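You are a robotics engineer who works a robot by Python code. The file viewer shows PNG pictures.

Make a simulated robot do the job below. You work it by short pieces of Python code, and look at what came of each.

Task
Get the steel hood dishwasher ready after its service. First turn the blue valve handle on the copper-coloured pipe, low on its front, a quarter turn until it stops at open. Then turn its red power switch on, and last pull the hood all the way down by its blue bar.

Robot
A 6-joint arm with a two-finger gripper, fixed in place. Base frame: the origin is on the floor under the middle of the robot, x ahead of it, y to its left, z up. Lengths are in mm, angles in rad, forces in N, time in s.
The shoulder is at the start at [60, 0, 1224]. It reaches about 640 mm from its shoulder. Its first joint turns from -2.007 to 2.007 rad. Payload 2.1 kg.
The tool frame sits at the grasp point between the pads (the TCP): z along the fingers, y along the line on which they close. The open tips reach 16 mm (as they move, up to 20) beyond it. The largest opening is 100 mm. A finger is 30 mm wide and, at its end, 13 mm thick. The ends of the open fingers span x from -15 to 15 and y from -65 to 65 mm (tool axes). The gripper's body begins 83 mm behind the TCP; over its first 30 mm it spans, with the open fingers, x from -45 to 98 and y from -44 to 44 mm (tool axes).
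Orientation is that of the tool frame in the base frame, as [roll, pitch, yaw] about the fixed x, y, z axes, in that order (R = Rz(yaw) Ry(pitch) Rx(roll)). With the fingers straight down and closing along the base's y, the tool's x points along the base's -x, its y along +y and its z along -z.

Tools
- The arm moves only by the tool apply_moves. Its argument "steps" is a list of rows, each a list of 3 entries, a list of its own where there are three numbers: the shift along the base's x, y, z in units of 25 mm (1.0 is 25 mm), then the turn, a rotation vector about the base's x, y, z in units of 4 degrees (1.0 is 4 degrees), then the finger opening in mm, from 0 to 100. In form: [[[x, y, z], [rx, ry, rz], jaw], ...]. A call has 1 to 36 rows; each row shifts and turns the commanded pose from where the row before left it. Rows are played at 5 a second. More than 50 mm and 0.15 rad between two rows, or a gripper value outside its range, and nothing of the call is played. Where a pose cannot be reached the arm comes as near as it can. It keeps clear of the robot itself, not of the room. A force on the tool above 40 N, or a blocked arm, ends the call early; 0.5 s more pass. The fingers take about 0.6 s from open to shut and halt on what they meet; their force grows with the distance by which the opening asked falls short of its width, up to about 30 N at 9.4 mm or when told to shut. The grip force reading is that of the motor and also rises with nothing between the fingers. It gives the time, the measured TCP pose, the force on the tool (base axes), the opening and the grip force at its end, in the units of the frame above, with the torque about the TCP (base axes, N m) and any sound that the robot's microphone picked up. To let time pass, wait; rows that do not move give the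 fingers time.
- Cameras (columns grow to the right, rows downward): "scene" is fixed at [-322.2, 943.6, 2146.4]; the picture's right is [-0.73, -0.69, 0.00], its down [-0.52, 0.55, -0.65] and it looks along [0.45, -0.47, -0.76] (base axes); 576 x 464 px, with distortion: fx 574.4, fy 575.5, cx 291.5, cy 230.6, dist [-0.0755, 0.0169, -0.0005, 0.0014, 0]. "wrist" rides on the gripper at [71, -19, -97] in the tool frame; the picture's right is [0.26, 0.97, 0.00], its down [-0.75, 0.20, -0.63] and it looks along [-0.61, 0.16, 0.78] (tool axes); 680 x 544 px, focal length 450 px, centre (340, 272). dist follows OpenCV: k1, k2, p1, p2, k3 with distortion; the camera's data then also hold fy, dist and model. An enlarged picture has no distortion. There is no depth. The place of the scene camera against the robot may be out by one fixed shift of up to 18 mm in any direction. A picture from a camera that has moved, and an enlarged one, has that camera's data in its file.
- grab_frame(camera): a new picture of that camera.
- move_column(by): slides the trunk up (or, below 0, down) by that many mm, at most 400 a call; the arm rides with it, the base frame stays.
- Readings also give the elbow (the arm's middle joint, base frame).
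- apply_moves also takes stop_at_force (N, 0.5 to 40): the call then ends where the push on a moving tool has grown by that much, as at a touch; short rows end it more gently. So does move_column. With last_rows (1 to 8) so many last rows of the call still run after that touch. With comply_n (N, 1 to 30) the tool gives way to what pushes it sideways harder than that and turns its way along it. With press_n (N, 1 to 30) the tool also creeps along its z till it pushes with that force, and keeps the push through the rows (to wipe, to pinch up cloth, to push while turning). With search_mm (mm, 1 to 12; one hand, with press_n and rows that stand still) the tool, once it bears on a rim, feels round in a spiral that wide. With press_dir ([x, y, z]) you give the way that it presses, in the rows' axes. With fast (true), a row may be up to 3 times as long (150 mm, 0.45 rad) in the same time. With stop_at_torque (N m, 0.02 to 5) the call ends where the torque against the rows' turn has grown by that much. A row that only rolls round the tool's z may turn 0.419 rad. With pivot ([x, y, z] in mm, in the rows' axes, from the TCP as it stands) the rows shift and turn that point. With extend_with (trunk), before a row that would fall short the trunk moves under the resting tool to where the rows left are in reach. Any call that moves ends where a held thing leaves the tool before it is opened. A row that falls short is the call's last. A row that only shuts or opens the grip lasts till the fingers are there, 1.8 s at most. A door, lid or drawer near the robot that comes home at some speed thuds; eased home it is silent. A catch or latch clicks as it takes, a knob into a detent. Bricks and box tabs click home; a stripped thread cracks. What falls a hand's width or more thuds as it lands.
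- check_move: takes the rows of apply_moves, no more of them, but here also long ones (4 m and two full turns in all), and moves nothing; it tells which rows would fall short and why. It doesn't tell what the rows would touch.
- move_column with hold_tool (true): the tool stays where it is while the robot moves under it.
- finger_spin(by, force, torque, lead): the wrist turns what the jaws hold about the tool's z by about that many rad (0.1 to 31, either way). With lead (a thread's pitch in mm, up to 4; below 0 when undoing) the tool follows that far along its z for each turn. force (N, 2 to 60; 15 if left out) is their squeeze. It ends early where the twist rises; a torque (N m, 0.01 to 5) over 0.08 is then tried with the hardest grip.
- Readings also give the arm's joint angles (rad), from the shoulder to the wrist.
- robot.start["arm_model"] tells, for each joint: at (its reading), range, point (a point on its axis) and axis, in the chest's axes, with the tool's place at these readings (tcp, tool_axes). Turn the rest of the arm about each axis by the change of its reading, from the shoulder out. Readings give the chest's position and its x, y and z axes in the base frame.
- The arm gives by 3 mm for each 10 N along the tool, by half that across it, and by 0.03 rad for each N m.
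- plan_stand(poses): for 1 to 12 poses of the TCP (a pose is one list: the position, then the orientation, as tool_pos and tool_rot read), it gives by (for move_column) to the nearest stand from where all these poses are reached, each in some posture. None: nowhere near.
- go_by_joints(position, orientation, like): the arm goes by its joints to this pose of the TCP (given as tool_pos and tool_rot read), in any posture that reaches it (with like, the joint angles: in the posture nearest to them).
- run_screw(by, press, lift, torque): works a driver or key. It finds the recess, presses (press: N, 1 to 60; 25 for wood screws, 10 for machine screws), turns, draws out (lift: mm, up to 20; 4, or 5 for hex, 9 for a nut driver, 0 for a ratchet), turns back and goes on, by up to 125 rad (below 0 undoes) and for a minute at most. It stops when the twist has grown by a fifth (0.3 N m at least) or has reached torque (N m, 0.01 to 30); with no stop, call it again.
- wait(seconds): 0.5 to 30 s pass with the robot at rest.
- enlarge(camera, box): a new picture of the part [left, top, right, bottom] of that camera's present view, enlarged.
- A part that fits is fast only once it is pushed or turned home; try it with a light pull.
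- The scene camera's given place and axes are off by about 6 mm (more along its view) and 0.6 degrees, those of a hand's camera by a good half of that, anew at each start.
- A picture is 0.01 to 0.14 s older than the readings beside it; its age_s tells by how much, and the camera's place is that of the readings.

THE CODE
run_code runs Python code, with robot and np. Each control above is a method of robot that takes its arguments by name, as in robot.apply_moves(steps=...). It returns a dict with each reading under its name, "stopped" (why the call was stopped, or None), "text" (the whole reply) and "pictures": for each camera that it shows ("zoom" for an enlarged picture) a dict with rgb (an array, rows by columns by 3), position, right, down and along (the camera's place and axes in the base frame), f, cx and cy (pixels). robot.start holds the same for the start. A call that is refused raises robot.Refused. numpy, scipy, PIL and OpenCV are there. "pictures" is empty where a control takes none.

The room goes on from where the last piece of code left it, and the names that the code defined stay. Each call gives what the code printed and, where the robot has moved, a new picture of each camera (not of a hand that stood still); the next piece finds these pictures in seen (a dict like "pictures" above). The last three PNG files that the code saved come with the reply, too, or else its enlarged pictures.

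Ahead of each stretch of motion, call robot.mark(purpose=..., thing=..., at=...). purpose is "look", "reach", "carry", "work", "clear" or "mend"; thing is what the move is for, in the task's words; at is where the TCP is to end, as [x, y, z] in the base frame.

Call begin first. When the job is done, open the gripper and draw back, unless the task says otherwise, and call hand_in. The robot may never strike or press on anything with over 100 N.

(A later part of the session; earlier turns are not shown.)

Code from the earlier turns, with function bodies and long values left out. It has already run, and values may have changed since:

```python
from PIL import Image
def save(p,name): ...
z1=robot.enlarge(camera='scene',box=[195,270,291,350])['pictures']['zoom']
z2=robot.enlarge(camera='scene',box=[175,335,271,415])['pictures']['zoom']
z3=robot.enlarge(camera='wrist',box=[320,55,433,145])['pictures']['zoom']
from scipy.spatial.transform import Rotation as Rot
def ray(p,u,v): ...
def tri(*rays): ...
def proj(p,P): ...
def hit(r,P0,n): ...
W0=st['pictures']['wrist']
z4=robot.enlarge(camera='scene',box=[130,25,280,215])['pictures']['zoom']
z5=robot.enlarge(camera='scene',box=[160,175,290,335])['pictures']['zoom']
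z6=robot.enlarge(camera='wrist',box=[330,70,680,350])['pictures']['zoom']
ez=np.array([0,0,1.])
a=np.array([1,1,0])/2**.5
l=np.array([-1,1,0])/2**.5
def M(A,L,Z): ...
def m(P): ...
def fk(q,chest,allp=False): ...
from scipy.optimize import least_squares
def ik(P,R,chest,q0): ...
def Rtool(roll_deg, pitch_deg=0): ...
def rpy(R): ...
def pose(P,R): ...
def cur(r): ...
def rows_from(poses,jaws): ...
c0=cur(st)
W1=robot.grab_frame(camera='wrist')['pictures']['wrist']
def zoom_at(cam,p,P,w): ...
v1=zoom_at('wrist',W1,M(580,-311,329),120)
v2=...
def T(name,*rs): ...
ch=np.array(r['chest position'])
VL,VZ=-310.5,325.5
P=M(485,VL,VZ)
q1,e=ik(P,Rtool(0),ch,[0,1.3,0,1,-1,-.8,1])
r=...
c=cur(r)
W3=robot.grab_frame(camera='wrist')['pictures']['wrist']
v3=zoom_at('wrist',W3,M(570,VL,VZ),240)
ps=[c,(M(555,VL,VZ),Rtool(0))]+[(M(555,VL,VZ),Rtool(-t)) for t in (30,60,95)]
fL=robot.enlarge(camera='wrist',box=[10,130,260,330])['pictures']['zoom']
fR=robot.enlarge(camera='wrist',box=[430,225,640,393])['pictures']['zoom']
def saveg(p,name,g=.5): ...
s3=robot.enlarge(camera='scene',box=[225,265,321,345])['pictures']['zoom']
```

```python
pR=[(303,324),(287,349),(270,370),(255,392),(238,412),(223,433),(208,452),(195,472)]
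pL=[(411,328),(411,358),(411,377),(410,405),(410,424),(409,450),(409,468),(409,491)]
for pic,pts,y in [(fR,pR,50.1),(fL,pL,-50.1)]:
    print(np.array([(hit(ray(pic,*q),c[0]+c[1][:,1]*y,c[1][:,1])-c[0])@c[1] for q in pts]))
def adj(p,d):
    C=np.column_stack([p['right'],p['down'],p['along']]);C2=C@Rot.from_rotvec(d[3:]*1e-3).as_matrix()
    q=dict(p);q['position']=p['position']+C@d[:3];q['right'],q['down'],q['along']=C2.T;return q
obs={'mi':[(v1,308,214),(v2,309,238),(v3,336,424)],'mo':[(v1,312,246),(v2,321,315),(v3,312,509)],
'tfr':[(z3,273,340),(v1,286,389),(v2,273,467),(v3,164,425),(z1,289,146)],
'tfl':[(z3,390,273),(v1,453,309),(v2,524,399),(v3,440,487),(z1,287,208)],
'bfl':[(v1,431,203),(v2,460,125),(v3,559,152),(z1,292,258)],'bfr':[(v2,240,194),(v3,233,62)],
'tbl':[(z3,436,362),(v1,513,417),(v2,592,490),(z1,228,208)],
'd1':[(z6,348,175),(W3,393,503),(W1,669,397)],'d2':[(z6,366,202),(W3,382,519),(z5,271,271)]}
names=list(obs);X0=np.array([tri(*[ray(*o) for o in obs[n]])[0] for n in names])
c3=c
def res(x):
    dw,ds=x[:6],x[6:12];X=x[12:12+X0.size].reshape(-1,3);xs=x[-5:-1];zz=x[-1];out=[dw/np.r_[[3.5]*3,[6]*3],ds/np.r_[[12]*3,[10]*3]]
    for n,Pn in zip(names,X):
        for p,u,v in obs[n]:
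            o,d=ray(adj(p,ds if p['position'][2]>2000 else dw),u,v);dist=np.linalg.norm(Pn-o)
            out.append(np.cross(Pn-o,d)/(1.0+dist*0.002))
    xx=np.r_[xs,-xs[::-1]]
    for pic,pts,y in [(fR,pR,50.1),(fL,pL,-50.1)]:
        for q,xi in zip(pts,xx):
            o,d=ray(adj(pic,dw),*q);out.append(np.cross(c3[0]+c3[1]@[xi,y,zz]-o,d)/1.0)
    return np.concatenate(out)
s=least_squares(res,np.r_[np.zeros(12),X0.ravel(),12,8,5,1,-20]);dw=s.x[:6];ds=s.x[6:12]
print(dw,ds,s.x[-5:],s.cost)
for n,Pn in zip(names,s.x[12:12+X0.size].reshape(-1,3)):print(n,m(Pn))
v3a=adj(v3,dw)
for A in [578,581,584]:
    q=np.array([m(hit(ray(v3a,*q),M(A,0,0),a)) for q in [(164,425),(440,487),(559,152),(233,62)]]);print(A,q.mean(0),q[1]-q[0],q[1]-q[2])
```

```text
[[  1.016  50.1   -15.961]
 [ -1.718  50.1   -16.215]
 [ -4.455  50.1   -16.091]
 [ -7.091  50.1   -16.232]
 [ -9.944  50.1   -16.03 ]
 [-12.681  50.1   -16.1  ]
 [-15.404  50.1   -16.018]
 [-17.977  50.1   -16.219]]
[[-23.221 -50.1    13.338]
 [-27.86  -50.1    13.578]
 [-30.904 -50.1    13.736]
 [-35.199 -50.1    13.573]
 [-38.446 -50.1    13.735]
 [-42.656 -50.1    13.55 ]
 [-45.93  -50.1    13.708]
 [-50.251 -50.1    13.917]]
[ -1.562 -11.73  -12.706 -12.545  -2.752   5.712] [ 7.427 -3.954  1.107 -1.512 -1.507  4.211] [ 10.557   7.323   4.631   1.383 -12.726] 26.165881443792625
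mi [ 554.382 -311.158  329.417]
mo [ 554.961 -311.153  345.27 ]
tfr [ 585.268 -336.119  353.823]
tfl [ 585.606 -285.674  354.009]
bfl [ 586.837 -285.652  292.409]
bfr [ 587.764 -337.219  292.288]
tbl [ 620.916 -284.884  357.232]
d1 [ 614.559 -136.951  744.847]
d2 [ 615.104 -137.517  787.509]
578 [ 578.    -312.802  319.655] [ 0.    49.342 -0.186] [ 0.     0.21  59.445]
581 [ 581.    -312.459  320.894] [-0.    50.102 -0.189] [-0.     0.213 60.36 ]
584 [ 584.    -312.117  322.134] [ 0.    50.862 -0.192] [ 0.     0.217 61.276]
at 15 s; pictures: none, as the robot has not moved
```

```python
def res(x):
    dw,ds=x[:6],x[6:12];X=x[12:12+X0.size].reshape(-1,3);xs=x[-6:-2];zz=x[-2];yy=x[-1];out=[dw/np.r_[[3.5]*3,[6]*3],ds/np.r_[[12]*3,[10]*3]]
    for n,Pn in zip(names,X):
        for p,u,v in obs[n]:
            o,d=ray(adj(p,ds if p['position'][2]>2000 else dw),u,v);dist=np.linalg.norm(Pn-o)
            out.append(np.cross(Pn-o,d)/(1.0+dist*0.002))
    xx=np.r_[xs,-xs[::-1]]
    for pic,pts,y in [(fR,pR,yy),(fL,pL,-yy)]:
        for q,xi in zip(pts,xx):
            o,d=ray(adj(pic,dw),*q);out.append(np.cross(c3[0]+c3[1]@[xi,y,zz]-o,d)/1.0)
    return np.concatenate(out)
print(np.array([(tri(ray(fR,*p),ray(fL,*q))[0]-c[0])@c[1] for p,q in zip(pR,pL)]))
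s=least_squares(res,np.r_[np.zeros(12),X0.ravel(),12,8,5,1,-20,42]);dw=s.x[:6];ds=s.x[6:12]
print(dw,ds,s.x[-6:],s.cost)
for n,Pn in zip(names,s.x[12:12+X0.size].reshape(-1,3)):print(n,m(Pn))
v3a=adj(v3,dw)
for A in [578,581,584]:
    q=np.array([m(hit(ray(v3a,*q),M(A,0,0),a)) for q in [(164,425),(440,487),(559,152),(233,62)]]);print(A,q.mean(0),q[1]-q[0],q[1]-q[2])
```

```text
[[ 70.376 -17.885 -98.4  ]
 [ 70.376 -17.885 -98.4  ]
 [ 70.376 -17.885 -98.4  ]
 [ 70.376 -17.885 -98.4  ]
 [ 70.376 -17.885 -98.4  ]
 [ 70.376 -17.885 -98.4  ]
 [ 70.376 -17.885 -98.4  ]
 [ 70.376 -17.885 -98.4  ]]
[-1.364 -1.206 -4.867  3.695 -3.571  2.766] [ 3.681 -2.162  0.493  0.459  1.749  1.102] [  9.054   6.279   3.971   1.185 -23.818  43.005] 3.7935263498038365
mi [ 548.794 -310.073  335.808]
mo [ 549.593 -310.128  350.984]
tfr [ 579.112 -334.317  358.83 ]
tfl [ 579.543 -285.675  358.812]
bfl [ 580.071 -285.507  299.686]
bfr [ 578.541 -334.718  299.512]
tbl [ 617.135 -286.064  358.324]
d1 [ 617.25  -140.474  742.073]
d2 [ 617.409 -139.935  782.859]
578 [ 578.    -310.465  328.887] [ 0.    48.983 -0.449] [ 0.     0.104 58.783]
581 [ 581.    -310.143  330.071] [ 0.    49.735 -0.456] [ 0.     0.105 59.686]
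584 [ 584.    -309.82   331.256] [ 0.    50.488 -0.463] [ 0.     0.107 60.589]
at 15 s; pictures: none, as the robot has not moved
```

```python
VL,VZ,VA=-310.2,329.4,544.5
def line(c0,c1,n,ease=True):
    rv=Rot.from_matrix(c1[1]@c0[1].T).as_rotvec();out=[]
    for t in np.linspace(0,1,n+1):
        s=(0.5*t+0.5*(3*t*t-2*t**3)) if ease else t
        out.append((c0[0]+(c1[0]-c0[0])*s,Rot.from_rotvec(rv*s).as_matrix()@c0[1]))
    return out
def roll_of(R): 
    x=R[:,0];return np.degrees(np.arctan2(x@l,-x[2]))
def rep(r):
    c=cur(r);print(r['text']);print('ALZ',m(c[0]),'roll',round(roll_of(c[1]),1),'z',m(c[1][:,2]),'F',m(r['contact_force']),'Tq',m(r['wrist_torque']),'stopped',r['stopped'])
cmd=(M(485,-310.5,325.5),Rtool(0));tgt=(M(VA,VL,VZ),Rtool(0))
robot.mark(purpose='reach',thing='blue valve handle',at=[float(x) for x in tgt[0]])
r=robot.apply_moves(steps=rows_from(line(cmd,tgt,7),[80,60,45,34,34,34,34]),stop_at_force=8);rep(r);cmd=tgt
W4=robot.grab_frame(camera='wrist')['pictures']['wrist'];saveg(W4,'w4.png',.7)
s4=robot.enlarge(camera='scene',box=[215,265,311,345])['pictures']['zoom'];save(s4,'s4.png')
```

```text
time_s: 17.8
tool_pos: [603.6, 167.0, 330.8]
tool_rot: [-1.563, 1.568, -0.777]
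contact_force: [1.0, 0.1, 0.0]
wrist_torque: [-0.03, 0.02, 0.01]
opening: 33.6
gripper_force: 0.0
joint angles: [-0.028, 1.368, 0.0, 0.929, -0.963, -0.995, 0.66]
elbow: [279.8, 6.3, 438.4]
joints allow a turn about the tool's z of: [2.269, -3.665]
trunk travel left (down, up): [-59.0, 931.0]
chest position: [-3.3, -0.6, 425.0]
chest axes: [[1.0, 0.0, 0.0054], [0.0, 1.0, 0.0002], [-0.0054, -0.0002, 1.0]]
ALZ [ 544.896 -308.723  330.8  ] roll -0.2 z [1.    0.001 0.   ] F [ 0.778 -0.636  0.   ] Tq [-0.007  0.035  0.01 ] stopped None
at 18 s; pictures: scene, wrist, w4.png, s4.png
```

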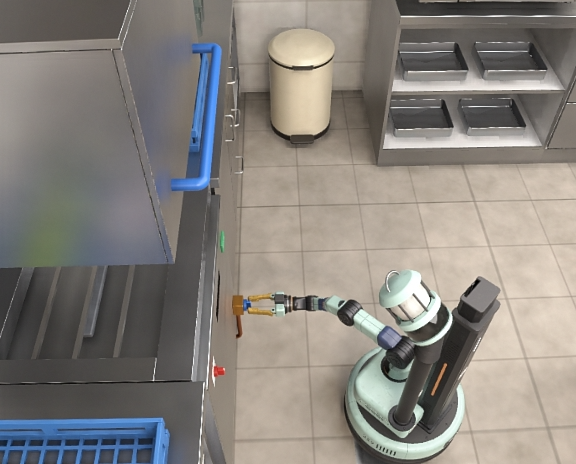

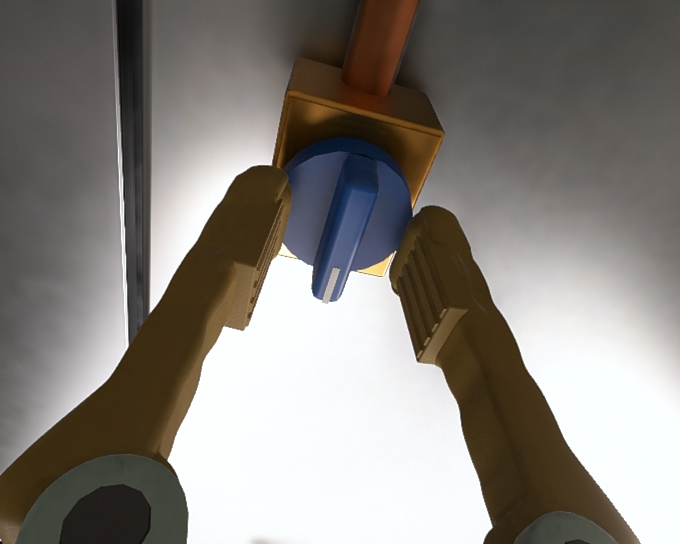

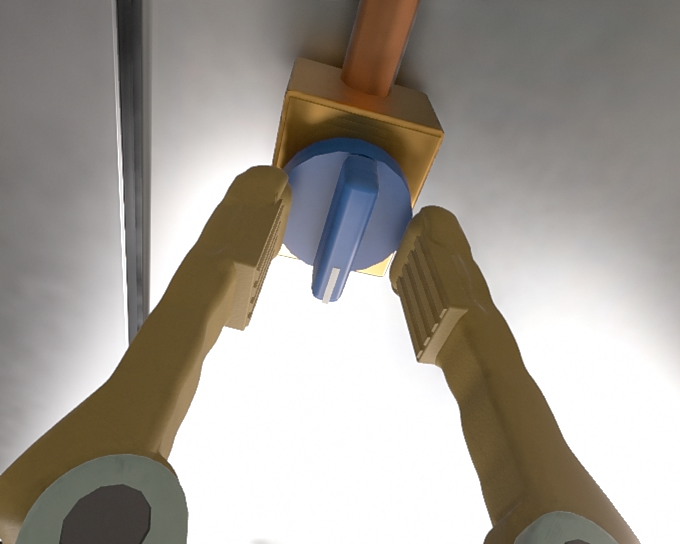

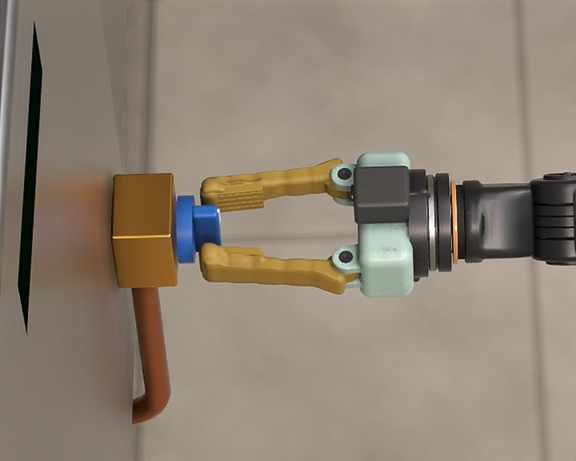

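```python
c=cur(r);W4a=adj(W4,dw)
for n,q,q3 in [('mi',(335,268),(336,424)),('mo',(326,302),(312,509)),('bfr',(287,92),(233,62)),('bfl',(445,132),(559,152)),('tfl',(383,276),(440,487))]:
    P=T(n,ray(W4a,*q),ray(v3a,*q3));print('  tool',(P-c[0])@c[1])
for n,q,A in [('mi',(335,268),550),('mo',(326,302),550),('bfr',(287,92),580),('bfl',(445,132),580),('tfl',(383,276),580)]:
    print(n,m(hit(ray(W4a,*q),M(A,0,0),a)))
```

```text
mi [ 553.704 -309.843  338.598] [0.1 0.1]
  tool [-7.795 -1.147  8.807]
mo [ 555.042 -309.23   354.475] [0.3 0.3]
  tool [-23.674  -0.58   10.145]
bfr [ 594.084 -335.431  303.487] [0. 0.]
  tool [ 27.389 -26.661  49.171]
bfl [ 587.874 -283.299  301.208] [0.7 0.7]
  tool [29.522 25.481 42.993]
tfl [ 586.014 -283.967  362.453] [0. 0.]
  tool [-31.722  24.642  41.133]
mi [ 550.    -310.65   335.778]
mo [ 550.    -309.962  349.87 ]
bfr [ 580.    -334.974  298.9  ]
bfl [ 580.    -285.535  298.16 ]
tfl [ 580.    -285.908  357.856]
at 18 s; pictures: none, as the robot has not moved
```

```python
robot.mark(purpose='work',thing='blue valve handle',at=[float(x) for x in M(546,VL,VZ)])
d=M(1.5,-1.2,-1.0)/25
r=robot.apply_moves(steps=[[[float(x) for x in d],[0,0,0],20],[[0,0,0],[0,0,0],0]]);rep(r)
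def rollrows(degs,jaw): return [[[0,0,0],[float(x) for x in a*t/4],jaw] for t in degs]
if not r['stopped'] and 5<r['opening']<16 and np.linalg.norm(r['contact_force'])<15:
    r=robot.apply_moves(steps=rollrows([3,4,5]+[6]*11+[4,3,3,2,2,2],0),stop_at_torque=0.6);rep(r)
s4=robot.enlarge(camera='scene',box=[215,265,311,345])['pictures']['zoom'];save(s4,'s4.png')
```

```text
time_s: 18.6
tool_pos: [605.0, 166.3, 328.4]
tool_rot: [-1.518, 1.568, -0.728]
contact_force: [-2.5, 1.6, 0.5]
wrist_torque: [0.01, 0.03, 0.01]
opening: 9.8
gripper_force: 30.0
joint angles: [-0.028, 1.388, 0.0, 0.899, -0.97, -0.99, 0.672]
elbow: [280.5, 7.3, 434.2]
joints allow a turn about the tool's z of: [2.269, -3.665]
trunk travel left (down, up): [-59.0, 931.0]
chest position: [-3.3, -0.5, 425.0]
chest axes: [[1.0, 0.0004, 0.0054], [-0.0004, 1.0, 0.0001], [-0.0054, -0.0001, 1.0]]
ALZ [ 545.391 -310.208  328.4  ] roll -0.2 z [1.    0.005 0.   ] F [-0.636  2.899  0.5  ] Tq [0.028 0.014 0.01 ] stopped None
time_s: 23.3
tool_pos: [604.3, 167.3, 329.7]
tool_rot: [1.564, -0.027, 2.366]
contact_force: [-3.1, 1.3, 1.7]
wrist_torque: [-0.16, -0.19, 0.0]
opening: 10.5
gripper_force: 30.3
joint angles: [-0.03, 1.384, 0.0, 0.906, -0.967, -0.998, 2.271]
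elbow: [279.6, 3.8, 436.8]
joints allow a turn about the tool's z of: [0.698, -5.236]
trunk travel left (down, up): [-59.0, 931.0]
chest position: [-3.3, -0.5, 425.0]
chest axes: [[1.0, -0.0009, 0.0059], [0.0009, 1.0, 0.0], [-0.0059, 0.0, 1.0]]
heard: click
stopped in row 20: the torque grew by the amount asked; the commanded pose is now the measured one
ALZ [ 545.604 -309.006  329.7  ] roll 91.5 z [1.    0.01  0.007] F [-1.273  3.111  1.7  ] Tq [-0.247 -0.021  0.   ] stopped stopped in row 20: the torque grew by the amount asked; the commanded pose is now the measured one
at 23 s; pictures: scene, wrist, s4.png
```

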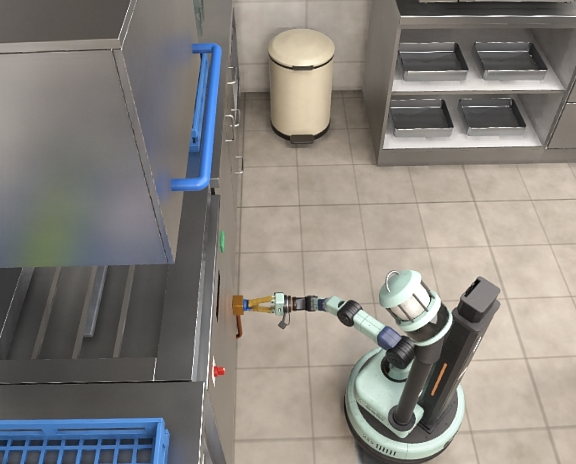

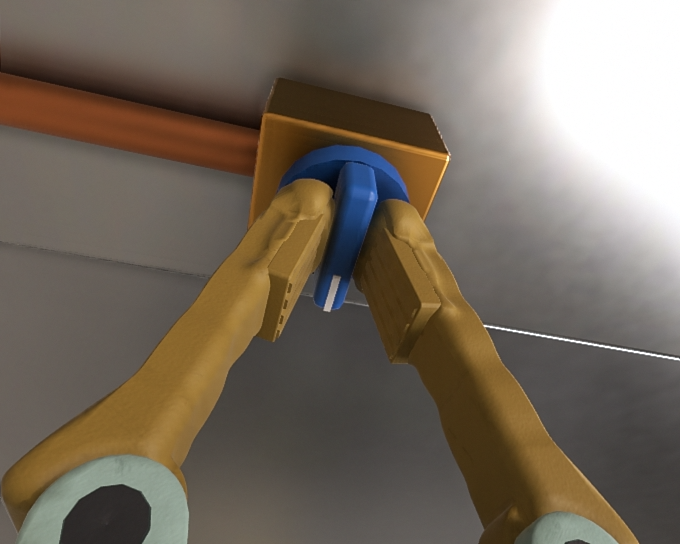

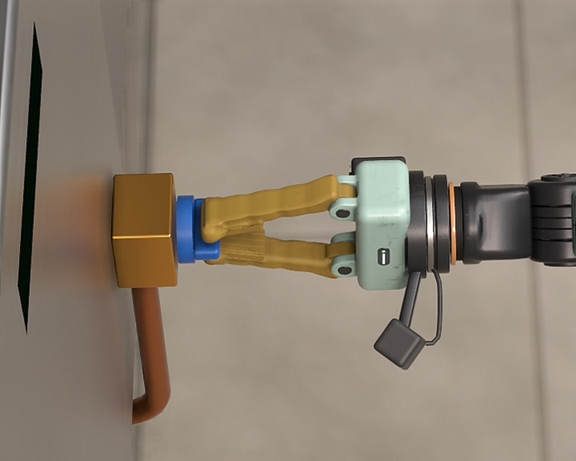

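```python
z2a=adj(z2,ds)
print([m(hit(ray(z2a,*q),M(617.5,0,0),a)) for q in [(234,121),(246,172),(240,293),(227,240)]])
for Z in [750,762]: print(Z,m(hit(ray(z2a,297,207),M(0,0,Z),ez)),m(hit(ray(z2a,238,207),M(0,0,Z),ez)))
c=cur(r);p0=m(c[0])
from scipy.interpolate import PchipInterpolator
def path(knots,n):
    k=np.array(knots,float);f=PchipInterpolator(k[:,0],k[:,1:]);return [(M(*v[:3]),Rtool(v[3])) for v in f(np.linspace(k[0,0],k[-1,0],n+1))]
ps=path([[0,*p0,91.5],[2,522,p0[1],p0[2],91.5],[4,505,-285,332,86],[6,503,-215,336,72],[14,512,125,355,10],[16,515,172,358,0]],16);ps[0]=c
rows=[[[0,0,0],[0,0,0],36]]+rows_from(ps,[36]*16)
print([ (round(np.linalg.norm(x[0])*25),round(np.radians(np.linalg.norm(x[1])*4),3)) for x in rows])
print(robot.check_move(steps=rows)['text'])
q=np.array(r['joint angles']);ch=np.array(r['chest position'])
for P,R in ps:
    q,e=ik(P,R,ch,q);print(m(P),q,round(e,1))
```

```text
[array([617.5  , 157.622, 799.199]), array([617.5  , 155.35 , 745.225]), array([617.5  , 214.428, 740.013]), array([617.5  , 215.968, 796.74 ])]
750 [591.894 176.718 750.   ] [619.628 175.863 750.   ]
762 [590.552 182.87  762.   ] [618.048 182.023 762.   ]
[(0, np.float64(0.0)), (13, np.float64(0.012)), (11, np.float64(0.0)), (13, np.float64(0.031)), (18, np.float64(0.065)), (30, np.float64(0.108)), (40, np.float64(0.137)), (40, np.float64(0.133)), (45, np.float64(0.141)), (47, np.float64(0.146)), (48, np.float64(0.147)), (46, np.float64(0.143)), (44, np.float64(0.136)), (39, np.float64(0.125)), (32, np.float64(0.11)), (26, np.float64(0.093)), (21, np.float64(0.081))]
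every row is in reach
[ 545.604 -309.006  329.7  ] [-0.027  1.344  0.     0.98  -0.95  -1.024  2.233] 0.0
[ 532.909 -309.006  329.7  ] [-0.008  1.282  0.     1.115 -0.929 -1.067  2.171] 0.0
[ 522.    -309.006  329.7  ] [ 0.013  1.248  0.     1.198 -0.929 -1.107  2.136] 0.0
[ 511.477 -301.472  330.485] [ 0.02   1.194  0.     1.324 -0.908 -1.154  2.044] 0.0
[ 505. -285.  332.] [-0.     1.134  0.     1.469 -0.861 -1.199  1.901] 0.0
[ 503.553 -254.946  333.831] [-0.064  1.066  0.     1.639 -0.771 -1.247  1.693] 0.0
[ 503. -215.  336.] [-0.165  0.999  0.     1.817 -0.646 -1.307  1.451] 0.0
[ 503.242 -174.689  338.258] [-0.287  0.949  0.     1.954 -0.511 -1.362  1.239] 0.0
[ 503.91  -130.241  340.711] [-0.443  0.911  0.     2.063 -0.347 -1.413  1.039] 0.0
[504.917 -83.413 343.276] [-0.626  0.885  0.     2.129 -0.16  -1.445  0.857] 0.0
[506.176 -35.959 345.876] [-0.822  0.871  0.     2.143  0.037 -1.444  0.685] 0.0
[507.601  10.364 348.428] [-1.009  0.87   0.     2.106  0.227 -1.409  0.51 ] 0.0
[509.105  53.802 350.853] [-1.169  0.882  0.     2.025  0.393 -1.354  0.321] 0.0
[510.6    92.599 353.07 ] [-1.295  0.907  0.     1.918  0.532 -1.295  0.126] 0.0
[512. 125. 355.] [-1.387  0.939  0.     1.802  0.641 -1.244 -0.06 ] 0.0
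[513.437 150.729 356.609] [-1.452  0.975  0.     1.691  0.724 -1.203 -0.227] 0.0
[515. 172. 358.] [-1.499  1.012  0.     1.584  0.792 -1.168 -0.378] 0.0
at 23 s; pictures: scene, wrist
```

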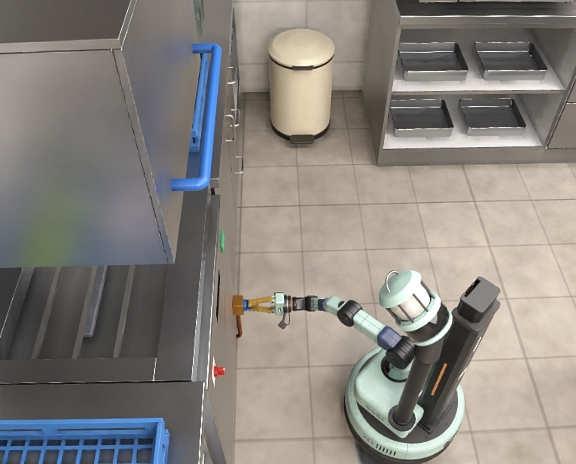

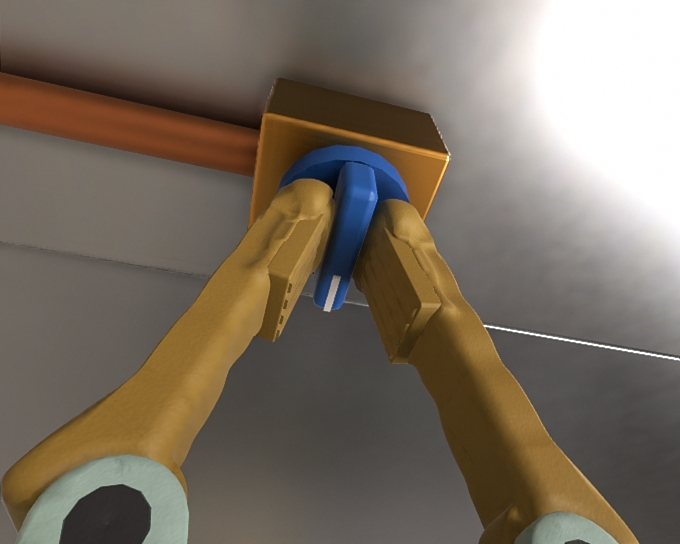

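```python
F=lambda P:[float(x) for x in P]
tgt=(M(510,p0[1]+3,p0[2]),Rtool(90))
robot.mark(purpose='clear',thing='blue valve handle',at=F(tgt[0]))
r=robot.apply_moves(steps=[[[0,0,0],[0,0,0],36]]+rows_from(line(c,tgt,3),[36]*3));rep(r)
W5=robot.grab_frame(camera='wrist')['pictures']['wrist'];save(W5,'w5.png')
if not r['stopped']:
    ps=path([[0,510,p0[1]+3,p0[2],90],[1,508,-285,331,86],[3,508,-205,337,71.5],[11,514,140,361,8],[13,515,182,364,0]],13)
    rows=rows_from(ps,[36]*13)
    print([ (round(np.linalg.norm(x[0])*25),round(float(np.radians(np.linalg.norm(x[1])*4)),3)) for x in rows])
    robot.mark(purpose='reach',thing='red power switch',at=F(M(583,182,764)))
    r=robot.apply_moves(steps=rows);rep(r)
    W6=robot.grab_frame(camera='wrist')['pictures']['wrist'];save(W6,'w6.png')
    if not r['stopped']:
        r=robot.move_column(by=400);rep(r)
        W7=robot.grab_frame(camera='wrist')['pictures']['wrist']
        k7=zoom_at('wrist',W7,M(605,182,764),240);save(k7,'k7.png')
```

```text
time_s: 25.0
tool_pos: [577.8, 144.7, 329.8]
tool_rot: [1.571, -0.011, 2.354]
contact_force: [-0.2, 0.2, -0.5]
wrist_torque: [0.0, -0.02, -0.02]
opening: 36.4
gripper_force: 0.0
joint angles: [0.028, 1.237, 0.0, 1.248, -0.927, -1.133, 2.096]
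elbow: [276.1, -6.1, 463.5]
joints allow a turn about the tool's z of: [0.873, -5.061]
trunk travel left (down, up): [-59.0, 931.0]
chest position: [-3.3, -0.6, 425.0]
chest axes: [[1.0, 0.0001, 0.0054], [-0.0001, 1.0, 0.0002], [-0.0054, -0.0002, 1.0]]
ALZ [ 510.885 -306.248  329.8  ] roll 90.6 z [ 1.    -0.002 -0.   ] F [-0.     0.283 -0.5  ] Tq [-0.014 -0.014 -0.02 ] stopped None
[(21, 0.07), (36, 0.116), (44, 0.138), (44, 0.138), (47, 0.15), (49, 0.155), (49, 0.155), (47, 0.15), (43, 0.139), (38, 0.122), (31, 0.1), (24, 0.078), (19, 0.062)]
Traceback (most recent call last):
  File "code18", line 12, in <module>
    r=robot.apply_moves(steps=rows);rep(r)
Refused: row 6 steps farther than a row can; nothing moved
at 25 s; pictures: scene, wrist, w5.png
```

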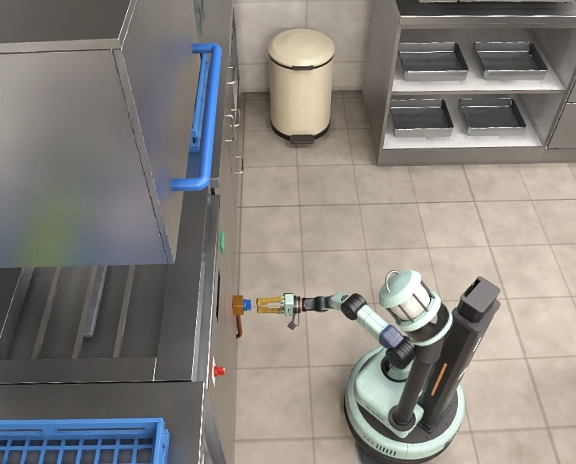

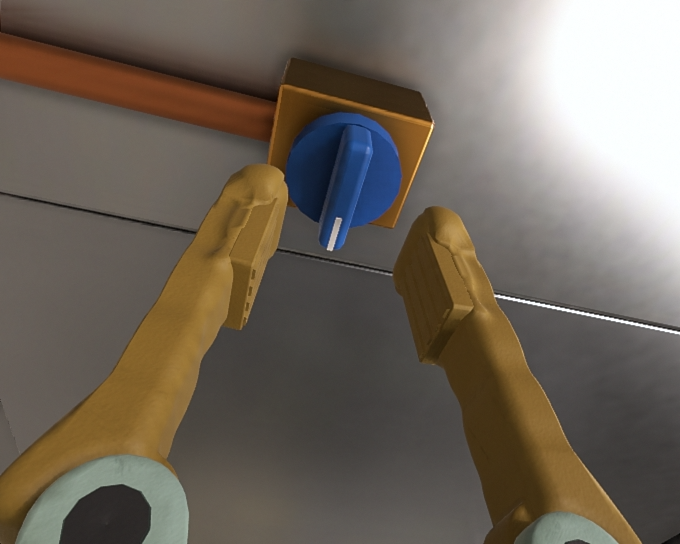

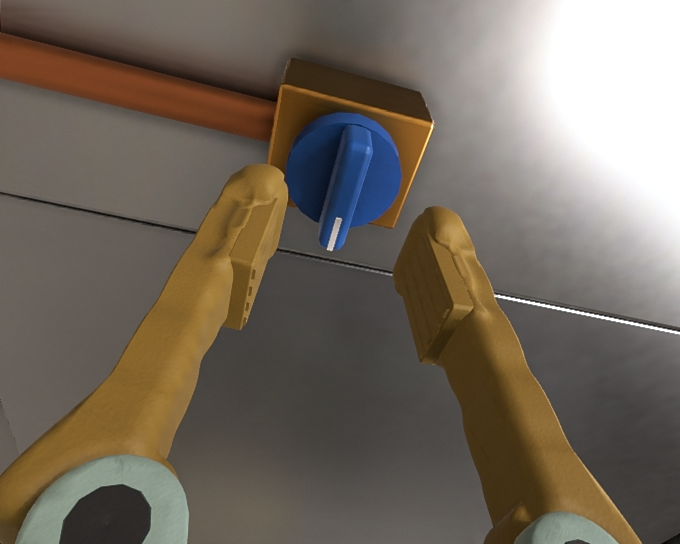

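```python
W5a=adj(W5,dw)
e1=m(hit(ray(W5a,360,143),M(551,0,0),a));e2=m(hit(ray(W5a,330,250),M(551,0,0),a));print('valve angle',np.degrees(np.arctan2(-(e2-e1)[1],(e2-e1)[2])),e1,e2)
print([m(tri(ray(W5a,*q),ray(v3a,*q3))[0]) for q,q3 in [((281,85),(559,152)),((433,123),(440,487)),((396,228),(164,425))]])
ps=path([[0,510,p0[1]+3,p0[2],90],[1,508,-285,331,86],[3,508,-205,337,71.5],[11,514,140,361,8],[13,515,182,364,0]],15)
rows=rows_from(ps,[36]*15)
robot.mark(purpose='reach',thing='red power switch',at=F(M(583,182,764)))
r=robot.apply_moves(steps=rows);rep(r)
W6=robot.grab_frame(camera='wrist')['pictures']['wrist'];save(W6,'w6.png')
k6=zoom_at('wrist',W6,M(605,182,764),120);save(k6,'k6.png')
if not r['stopped']:
    r=robot.move_column(by=400);rep(r)
    W7=robot.grab_frame(camera='wrist')['pictures']['wrist']
    k7=zoom_at('wrist',W7,M(605,182,764),200);save(k7,'k7.png')
```

```text
valve angle 89.38759811644515 [ 551.    -286.274  328.897] [ 551.   -330.46  329.37]
[array([ 582.258, -284.75 ,  299.875]), array([ 582.38 , -284.579,  359.522]), array([ 583.941, -334.781,  361.236])]
time_s: 28.4
tool_pos: [235.9, 493.6, 362.6]
tool_rot: [1.234, 1.563, 2.013]
contact_force: [-1.6, -0.3, 0.4]
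wrist_torque: [-0.05, -0.03, -0.02]
opening: 36.4
gripper_force: 0.0
joint angles: [-1.508, 1.028, 0.0, 1.52, 0.827, -1.141, -0.412]
elbow: [72.5, 202.5, 511.5]
joints allow a turn about the tool's z of: [3.316, -2.443]
trunk travel left (down, up): [-59.0, 931.0]
chest position: [-3.4, -0.4, 425.1]
chest axes: [[1.0, 0.0, 0.0057], [0.0, 1.0, -0.0002], [-0.0057, 0.0002, 1.0]]
ALZ [515.834 182.221 362.6  ] roll 0.4 z [ 1.    -0.006  0.003] F [-1.344  0.919  0.4  ] Tq [-0.057  0.014 -0.02 ] stopped None
time_s: 33.6
tool_pos: [236.0, 494.0, 760.7]
tool_rot: [1.333, 1.559, 2.114]
contact_force: [0.1, -0.5, 0.2]
wrist_torque: [0.02, 0.01, -0.01]
opening: 36.4
gripper_force: 0.1
joint angles: [-1.501, 1.028, 0.0, 1.522, 0.817, -1.138, -0.405]
elbow: [75.2, 200.3, 909.8]
trunk travel left (down, up): [-459.0, 531.0]
chest position: [-5.0, 1.1, 824.7]
chest axes: [[1.0, 0.0, 0.0057], [0.0, 1.0, -0.0003], [-0.0057, 0.0003, 1.0]]
ALZ [516.188 182.434 760.7  ] roll 0.7 z [ 1.    -0.004  0.003] F [-0.283 -0.424  0.2  ] Tq [ 0.021 -0.007 -0.01 ] stopped None
at 34 s; pictures: scene, wrist, w6.png, k6.png, k7.png
```

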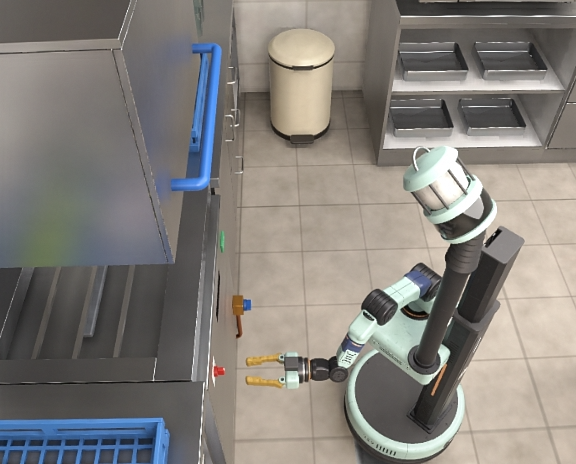

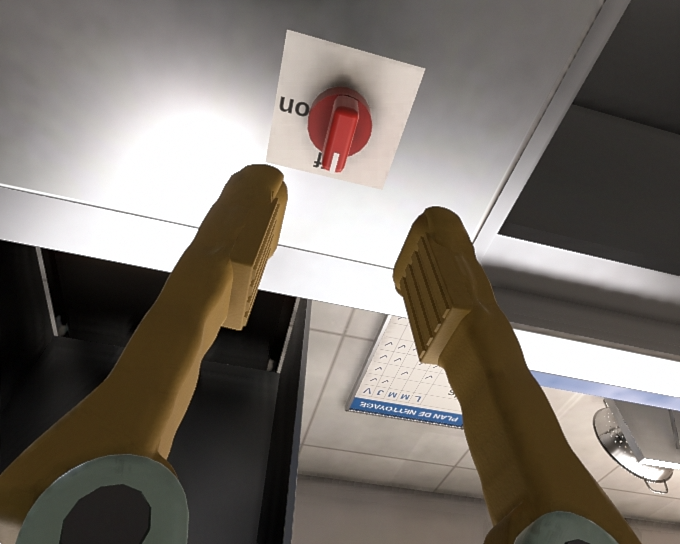

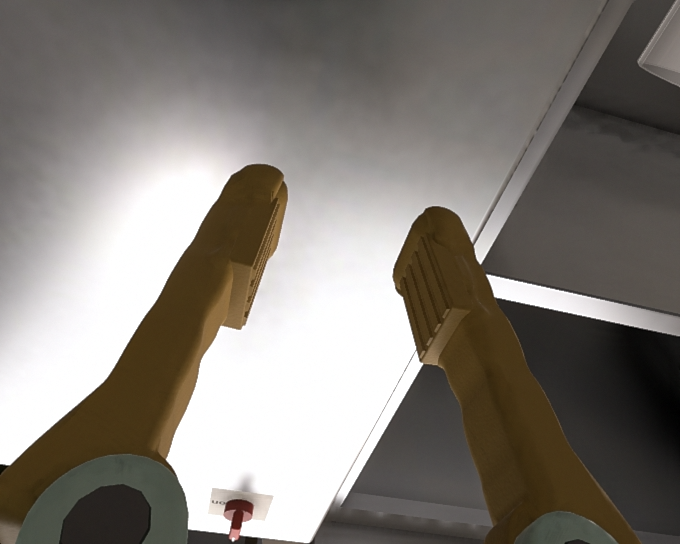

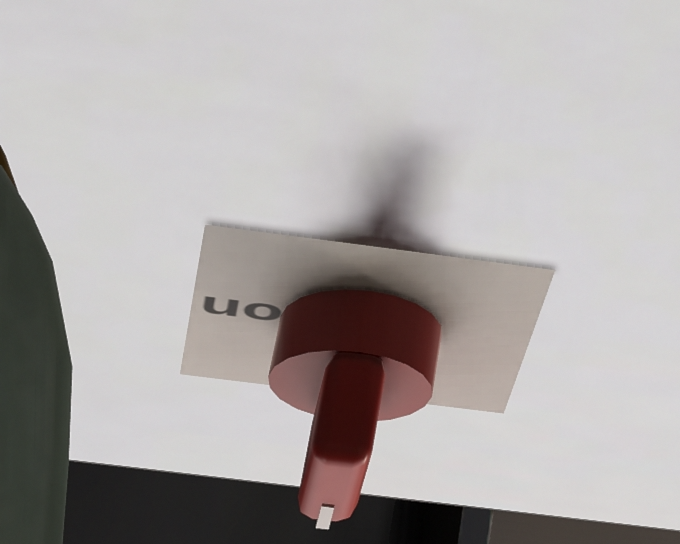

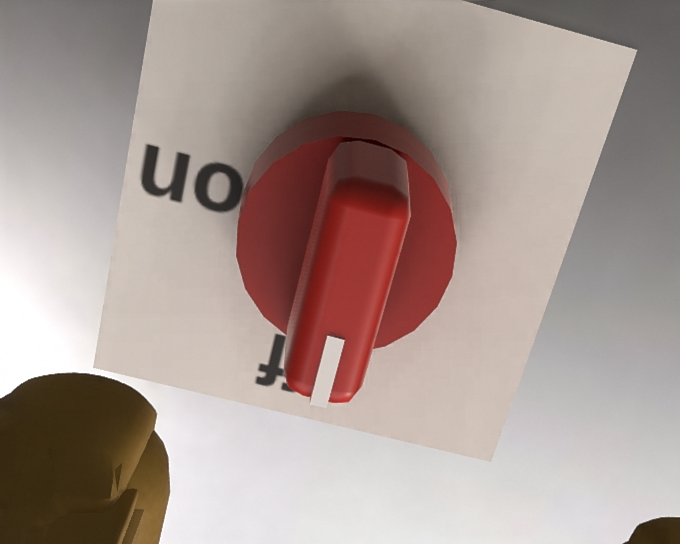

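```python
k6a=adj(k6,dw);k7a=adj(k7,dw);W7a=adj(W7,dw)
cs=[T('br',ray(k6a,205,224),ray(W7a,287,30)),T('bl',ray(k6a,554,268),ray(k7a,637,50)),T('tl',ray(k6a,504,413),ray(k7a,492,461)),T('tr',ray(k6a,180,374),ray(k7a,94,367))]
print(m(np.mean(cs,0)))
T('mi',ray(k6a,327,506),ray(k7a,335,338));T('mo',ray(k6a,323,529),ray(k7a,318,406))
T('disc bottom',ray(k6a,358,352),ray(k7a,366,138))
T('br s',ray(z2a,246,172),ray(W7a,287,30));T('bl s',ray(z2a,240,293),ray(k7a,637,50));T('tl s',ray(z2a,227,240),ray(k7a,492,461));T('tr s',ray(z2a,234,121),ray(k7a,94,367))
T('mo s',ray(z2a,295,191),ray(k7a,318,406))
s5=robot.enlarge(camera='scene',box=[195,332,291,412])['pictures']['zoom'];save(s5,'s5.png')
```

```text
br [618.464 149.011 729.177] [0.9 0.9]
bl [618.232 208.067 729.138] [1.1 1.1]
tl [618.296 208.049 788.317] [1. 1.]
tr [618.71  148.829 788.454] [0.9 0.9]
[618.426 178.489 758.772]
mi [590.368 178.344 763.129] [1. 1.]
mo [590.136 178.539 772.271] [0.9 0.9]
disc bottom [607.653 177.865 744.641] [0.5 0.5]
br s [619.59  148.707 729.991] [1.2 1.2]
bl s [618.87  209.337 729.351] [0. 0.]
tl s [618.712 210.272 788.091] [1.2 1.2]
tr s [618.819 150.49  787.962] [0.9 0.9]
mo s [590.66  179.717 772.412] [0.3 0.3]
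at 34 s; pictures: s5.png
```

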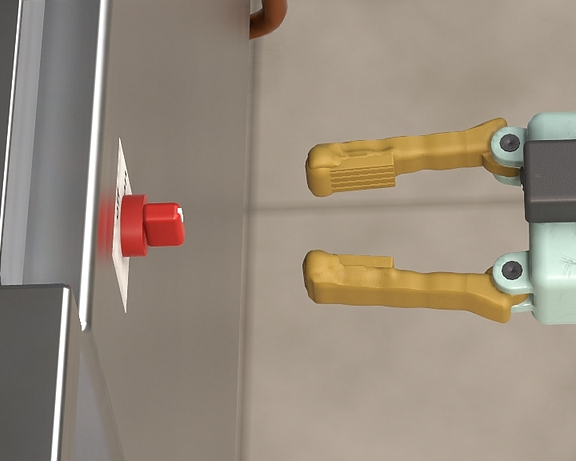

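```python
SA,SL,SZ=585.5,179.3,758.8
c=cur(r);tgt=(M(SA-1,SL,SZ),Rtool(0))
robot.mark(purpose='reach',thing='red power switch',at=F(tgt[0]))
r=robot.apply_moves(steps=rows_from(line(c,tgt,7),[36]*7),stop_at_force=8);rep(r)
s5=robot.enlarge(camera='scene',box=[195,332,291,412])['pictures']['zoom'];save(s5,'s5.png')
```

```text
time_s: 36.8
tool_pos: [285.8, 539.4, 760.5]
tool_rot: [0.65, 1.566, 1.433]
contact_force: [-0.2, 0.1, 0.9]
wrist_torque: [0.01, -0.01, 0.02]
opening: 36.4
gripper_force: 0.1
joint angles: [-1.377, 1.25, 0.0, 1.014, 0.817, -0.88, -0.588]
elbow: [102.7, 213.4, 863.1]
joints allow a turn about the tool's z of: [3.491, -2.269]
trunk travel left (down, up): [-459.0, 531.0]
chest position: [-4.9, 1.2, 824.6]
chest axes: [[1.0, 0.0, 0.0056], [0.0, 1.0, -0.0003], [-0.0056, 0.0003, 1.0]]
ALZ [583.505 179.322 760.5  ] roll 0.2 z [ 1.    -0.002  0.004] F [-0.071  0.212  0.9  ] Tq [-0.    -0.014  0.02 ] stopped None
at 37 s; pictures: scene, wrist, s5.png
```

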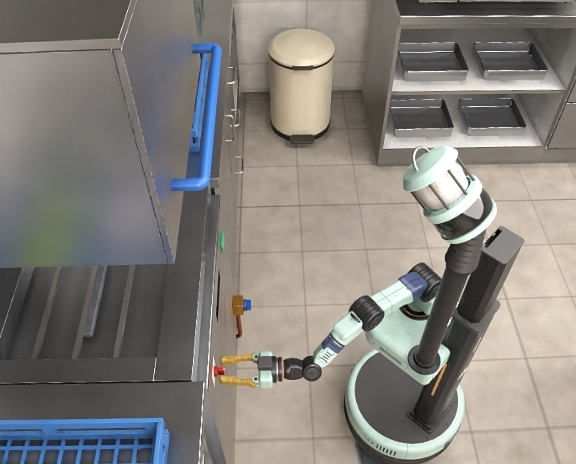

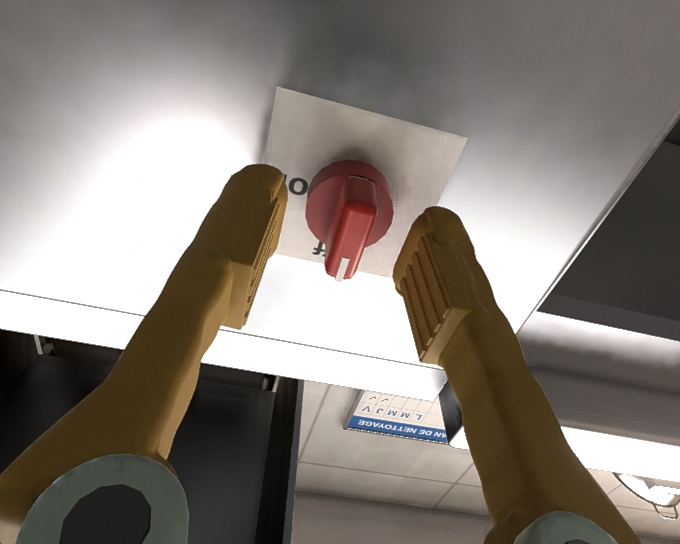

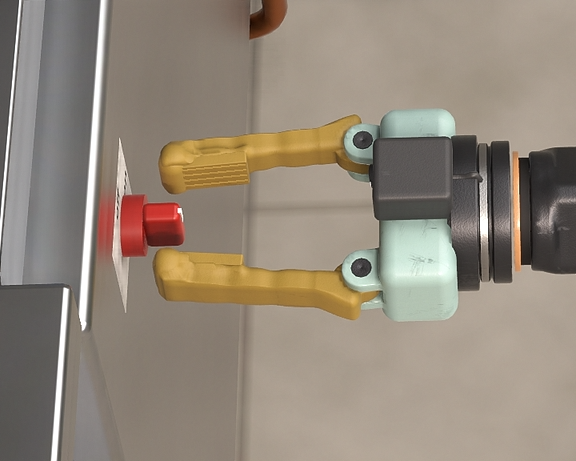

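```python
W8a=adj(seen['wrist'],dw);c=cur(r)
mi=m(hit(ray(W8a,346,258),M(590.3,0,0),a));mo=m(hit(ray(W8a,339,280),M(590.3,0,0),a));print(mi,mo)
dL=float(np.clip((mi[1]+mo[1])/2-m(c[0])[1],-2,2));dZ=float(np.clip((mi[2]+mo[2])/2-8.9-c[0][2],-2.5,1));print(dL,dZ)
robot.mark(purpose='work',thing='red power switch',at=F(M(SA,SL,SZ)))
r=robot.apply_moves(steps=[[F(M(2.0,dL,dZ)/25),[0,0,0],20],[[0,0,0],[0,0,0],0]]);rep(r)
if not r['stopped'] and 5<r['opening']<16 and np.linalg.norm(r['contact_force'])<15:
    r=robot.apply_moves(steps=rollrows([3,5]+[7]*10+[4,3,3,2,2,1.5],0),stop_at_torque=0.5);rep(r)
```

```text
[590.3   179.617 764.04 ] [590.3   179.73  772.823]
0.35130893229603544 -0.9684120254393065
time_s: 37.8
tool_pos: [287.7, 541.8, 759.0]
tool_rot: [-1.097, 1.563, -0.316]
contact_force: [0.6, 2.2, 0.8]
wrist_torque: [-0.05, -0.02, 0.0]
opening: 10.0
gripper_force: 30.1
joint angles: [-1.377, 1.267, 0.0, 0.977, 0.826, -0.866, -0.613]
elbow: [103.7, 211.6, 861.2]
joints allow a turn about the tool's z of: [3.491, -2.269]
trunk travel left (down, up): [-459.0, 531.0]
chest position: [-5.1, 1.5, 824.6]
chest axes: [[1.0, 0.0003, 0.0058], [-0.0003, 1.0, -0.0008], [-0.0058, 0.0008, 1.0]]
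ALZ [586.545 179.676 759.   ] roll -0.4 z [ 1.    -0.004  0.004] F [1.98  1.131 0.8  ] Tq [-0.049  0.021  0.   ] stopped None
time_s: 42.0
tool_pos: [287.5, 542.0, 759.5]
tool_rot: [1.568, -0.019, 2.357]
contact_force: [0.0, 2.4, 0.2]
wrist_torque: [-0.13, -0.06, 0.13]
opening: 10.4
gripper_force: 29.6
joint angles: [-1.377, 1.264, 0.0, 0.981, 0.824, -0.866, 0.984]
elbow: [102.5, 214.2, 858.5]
joints allow a turn about the tool's z of: [1.92, -4.014]
trunk travel left (down, up): [-458.0, 532.0]
chest position: [-4.9, 1.6, 824.6]
chest axes: [[1.0, -0.0002, 0.0056], [0.0002, 1.0, -0.0009], [-0.0056, 0.0009, 1.0]]
heard: click
stopped in row 18: the torque grew by the amount asked; the commanded pose is now the measured one
ALZ [586.545 179.959 759.5  ] roll 91.1 z [1.    0.001 0.003] F [1.697 1.697 0.2  ] Tq [-0.134  0.049  0.13 ] stopped stopped in row 18: the torque grew by the amount asked; the commanded pose is now the measured one
at 42 s; pictures: scene, wrist
```

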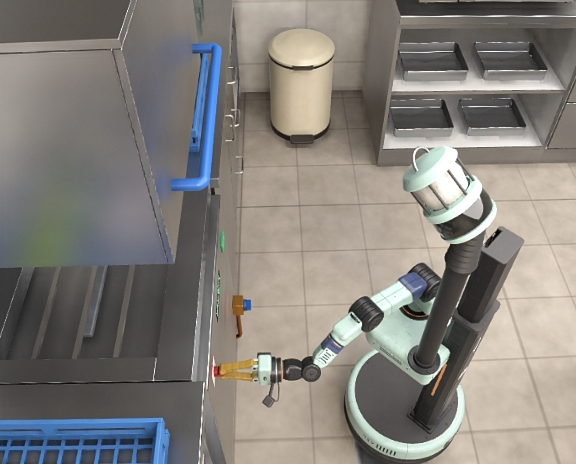

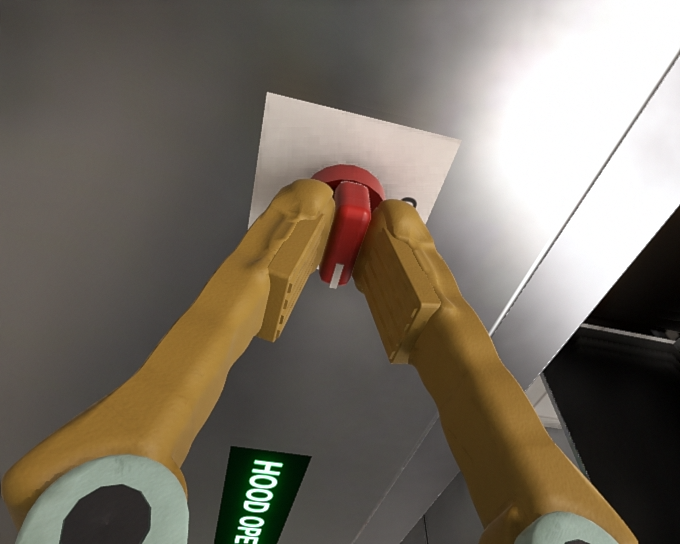

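```python
z4a=adj(z4,ds)
for zz in [1410,1425,1440]:
    print(zz,[m(hit(ray(z4a,*q),[0,0,zz],ez)) for q in [(317,60),(288,387),(258,60),(209,388)]])
print('hood corner',[m(hit(ray(adj(z5,ds),143,254),M(A,0,0),a)) for A in (624,628,632)])
c=cur(r);p0=m(c[0]);ch=np.array(r['chest position'])
t1=(M(548,p0[1]-2,p0[2]+1),Rtool(90))
ps=path([[0,548,p0[1]-2,p0[2]+1,90],[1,534,162,770,90],[3,518,100,808,90],[7,501,-35,888,90],[8.5,498,-60,903,90]],10)
rowsA=[[[0,0,0],[0,0,0],36]]+rows_from(line(c,t1,3),[36]*3);rowsB=rows_from(ps,[40,50,60,70]+[70]*6)
print([round(np.linalg.norm(x[0])*25) for x in rowsB])
print(robot.check_move(steps=rowsA+rowsB)['text'])
q=np.array(r['joint angles'])
for P,R in ps+[(M(572,-60,z),Rtool(90)) for z in (903,850,750,650,590)]:
    q,e=ik(P,R,ch,q);print(m(P),q,round(e,1))
```

```text
1410 [array([ 574.931, -314.311, 1410.   ]), array([ 572.037,  140.568, 1410.   ]), array([ 632.659, -316.051, 1410.   ]), array([ 632.137,  139.817, 1410.   ])]
1425 [array([ 572.099, -289.749, 1425.   ]), array([ 569.263,  155.877, 1425.   ]), array([ 628.652, -291.454, 1425.   ]), array([ 628.14 ,  155.141, 1425.   ])]
1440 [array([ 569.266, -265.188, 1440.   ]), array([ 566.489,  171.186, 1440.   ]), array([ 624.645, -266.856, 1440.   ]), array([ 624.144,  170.466, 1440.   ])]
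hood corner [array([ 624.   ,  266.599, 1339.193]), array([ 628.   ,  253.291, 1322.027]), array([ 632.   ,  239.983, 1304.862])]
[19, 26, 34, 34, 37, 37, 35, 28, 20, 15]
every row is in reach
[548.    177.959 760.5  ] [-1.447  1.094  0.     1.362  0.788 -1.048  1.105] 0.0
[535.682 164.965 768.22 ] [-1.439  1.005  0.     1.524  0.752 -1.096  1.167] 0.0
[527.302 143.636 781.224] [-1.402  0.899  0.     1.686  0.696 -1.125  1.225] 0.0
[520.795 115.101 798.801] [-1.337  0.775  0.     1.847  0.616 -1.135  1.28 ] 0.0
[515.755  86.563 816.079] [-1.26   0.662  0.     1.973  0.531 -1.125  1.323] 0.0
[511.355  55.385 834.627] [-1.163  0.547  0.     2.077  0.428 -1.093  1.364] 0.0
[507.491  23.317 853.558] [-1.05   0.437  0.     2.15   0.308 -1.038  1.411] 0.0
[504.204  -6.394 871.058] [-0.934  0.345  0.     2.188  0.181 -0.97   1.468] 0.0
[501.534 -30.496 885.314] [-0.835  0.279  0.     2.199  0.063 -0.908  1.532] 0.0
[499.481 -47.528 895.497] [-0.763  0.238  0.     2.195 -0.03  -0.863  1.59 ] 0.0
[498. -60. 903.] [-0.709  0.212  0.     2.187 -0.103 -0.831  1.64 ] 0.0
[572. -60. 903.] [-0.728  0.492  0.     1.736 -0.094 -0.659  1.646] 0.0
[572. -60. 850.] [-0.728  0.63   0.     1.798 -0.076 -0.859  1.621] 0.0
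[572. -60. 750.] [-0.728  0.975  0.     1.744 -0.063 -1.15   1.597] 0.0
[572. -60. 650.] [-0.728  1.388  0.     1.458 -0.06  -1.276  1.588] 0.0
[572. -60. 590.] [-0.728  1.677  0.     1.136 -0.061 -1.242  1.59 ] 0.0
at 42 s; pictures: scene, wrist
```

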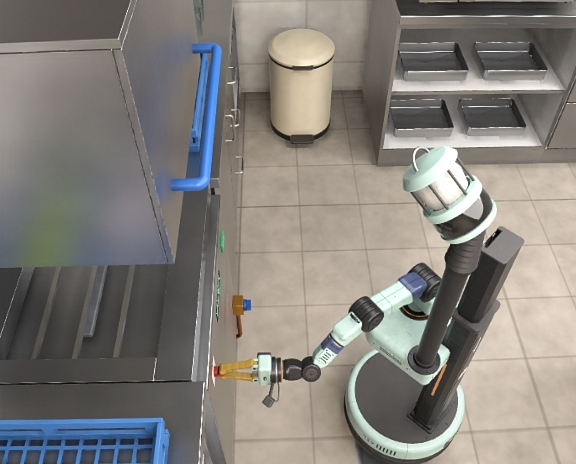

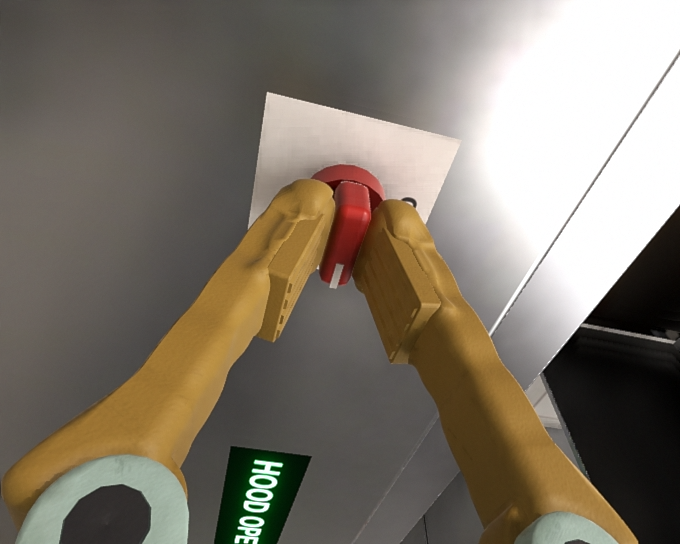

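```python
robot.mark(purpose='clear',thing='red power switch',at=F(t1[0]))
r=robot.apply_moves(steps=rowsA);rep(r)
W9=robot.grab_frame(camera='wrist')['pictures']['wrist'];save(W9,'w9.png')
if not r['stopped']:
    robot.mark(purpose='reach',thing='blue bar of the hood',at=F(M(570,-60,1428)))
    r=robot.apply_moves(steps=rowsB);rep(r)
    W10=robot.grab_frame(camera='wrist')['pictures']['wrist'];save(W10,'w10.png')
    if not r['stopped']:
        r=robot.move_column(by=400);rep(r)
```

```text
time_s: 43.9
tool_pos: [260.8, 514.2, 761.4]
tool_rot: [1.566, -0.008, 2.36]
contact_force: [0.0, -0.2, 0.2]
wrist_torque: [-0.06, 0.02, -0.01]
opening: 36.3
gripper_force: 0.0
joint angles: [-1.433, 1.107, 0.0, 1.337, 0.777, -1.031, 1.115]
elbow: [88.8, 207.5, 894.4]
joints allow a turn about the tool's z of: [1.92, -4.014]
trunk travel left (down, up): [-458.0, 532.0]
chest position: [-5.0, 1.1, 824.6]
chest axes: [[1.0, 0.0001, 0.0057], [-0.0001, 1.0, -0.0002], [-0.0057, 0.0002, 1.0]]
ALZ [548.008 179.181 761.4  ] roll 90.5 z [1.    0.004 0.005] F [-0.141 -0.141  0.2  ] Tq [-0.028  0.057 -0.01 ] stopped None
time_s: 46.4
tool_pos: [395.1, 308.8, 903.1]
tool_rot: [1.572, -0.003, 2.357]
contact_force: [-0.4, -0.1, -0.4]
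wrist_torque: [0.02, -0.02, -0.02]
opening: 70.0
gripper_force: 0.1
joint angles: [-0.693, 0.236, 0.0, 2.157, -0.127, -0.824, 1.665]
elbow: [124.4, 49.4, 1027.0]
joints allow a turn about the tool's z of: [1.222, -4.538]
trunk travel left (down, up): [-458.0, 532.0]
chest position: [-4.8, 0.9, 824.6]
chest axes: [[1.0, 0.0, 0.0055], [0.0, 1.0, 0.0], [-0.0055, 0.0, 1.0]]
ALZ [497.732 -61.023 903.1  ] roll 90.2 z [ 1.     0.001 -0.001] F [-0.354  0.212 -0.4  ] Tq [-0.    -0.028 -0.02 ] stopped None
time_s: 51.9
tool_pos: [393.5, 308.2, 1303.4]
tool_rot: [1.568, -0.002, 2.354]
contact_force: [-0.4, 0.2, -0.3]
wrist_torque: [0.03, 0.0, -0.05]
opening: 70.0
gripper_force: 0.2
joint angles: [-0.691, 0.239, 0.0, 2.154, -0.126, -0.824, 1.665]
elbow: [120.0, 50.5, 1427.4]
trunk travel left (down, up): [-858.0, 132.0]
chest position: [-7.0, 0.7, 1223.3]
chest axes: [[1.0, 0.0, 0.0056], [0.0, 1.0, 0.0], [-0.0056, 0.0, 1.0]]
ALZ [ 496.177  -60.316 1303.4  ] roll 90.1 z [ 1.    -0.002  0.003] F [-0.141  0.424 -0.3  ] Tq [ 0.021 -0.021 -0.05 ] stopped None
at 52 s; pictures: scene, wrist, w9.png, w10.png
```

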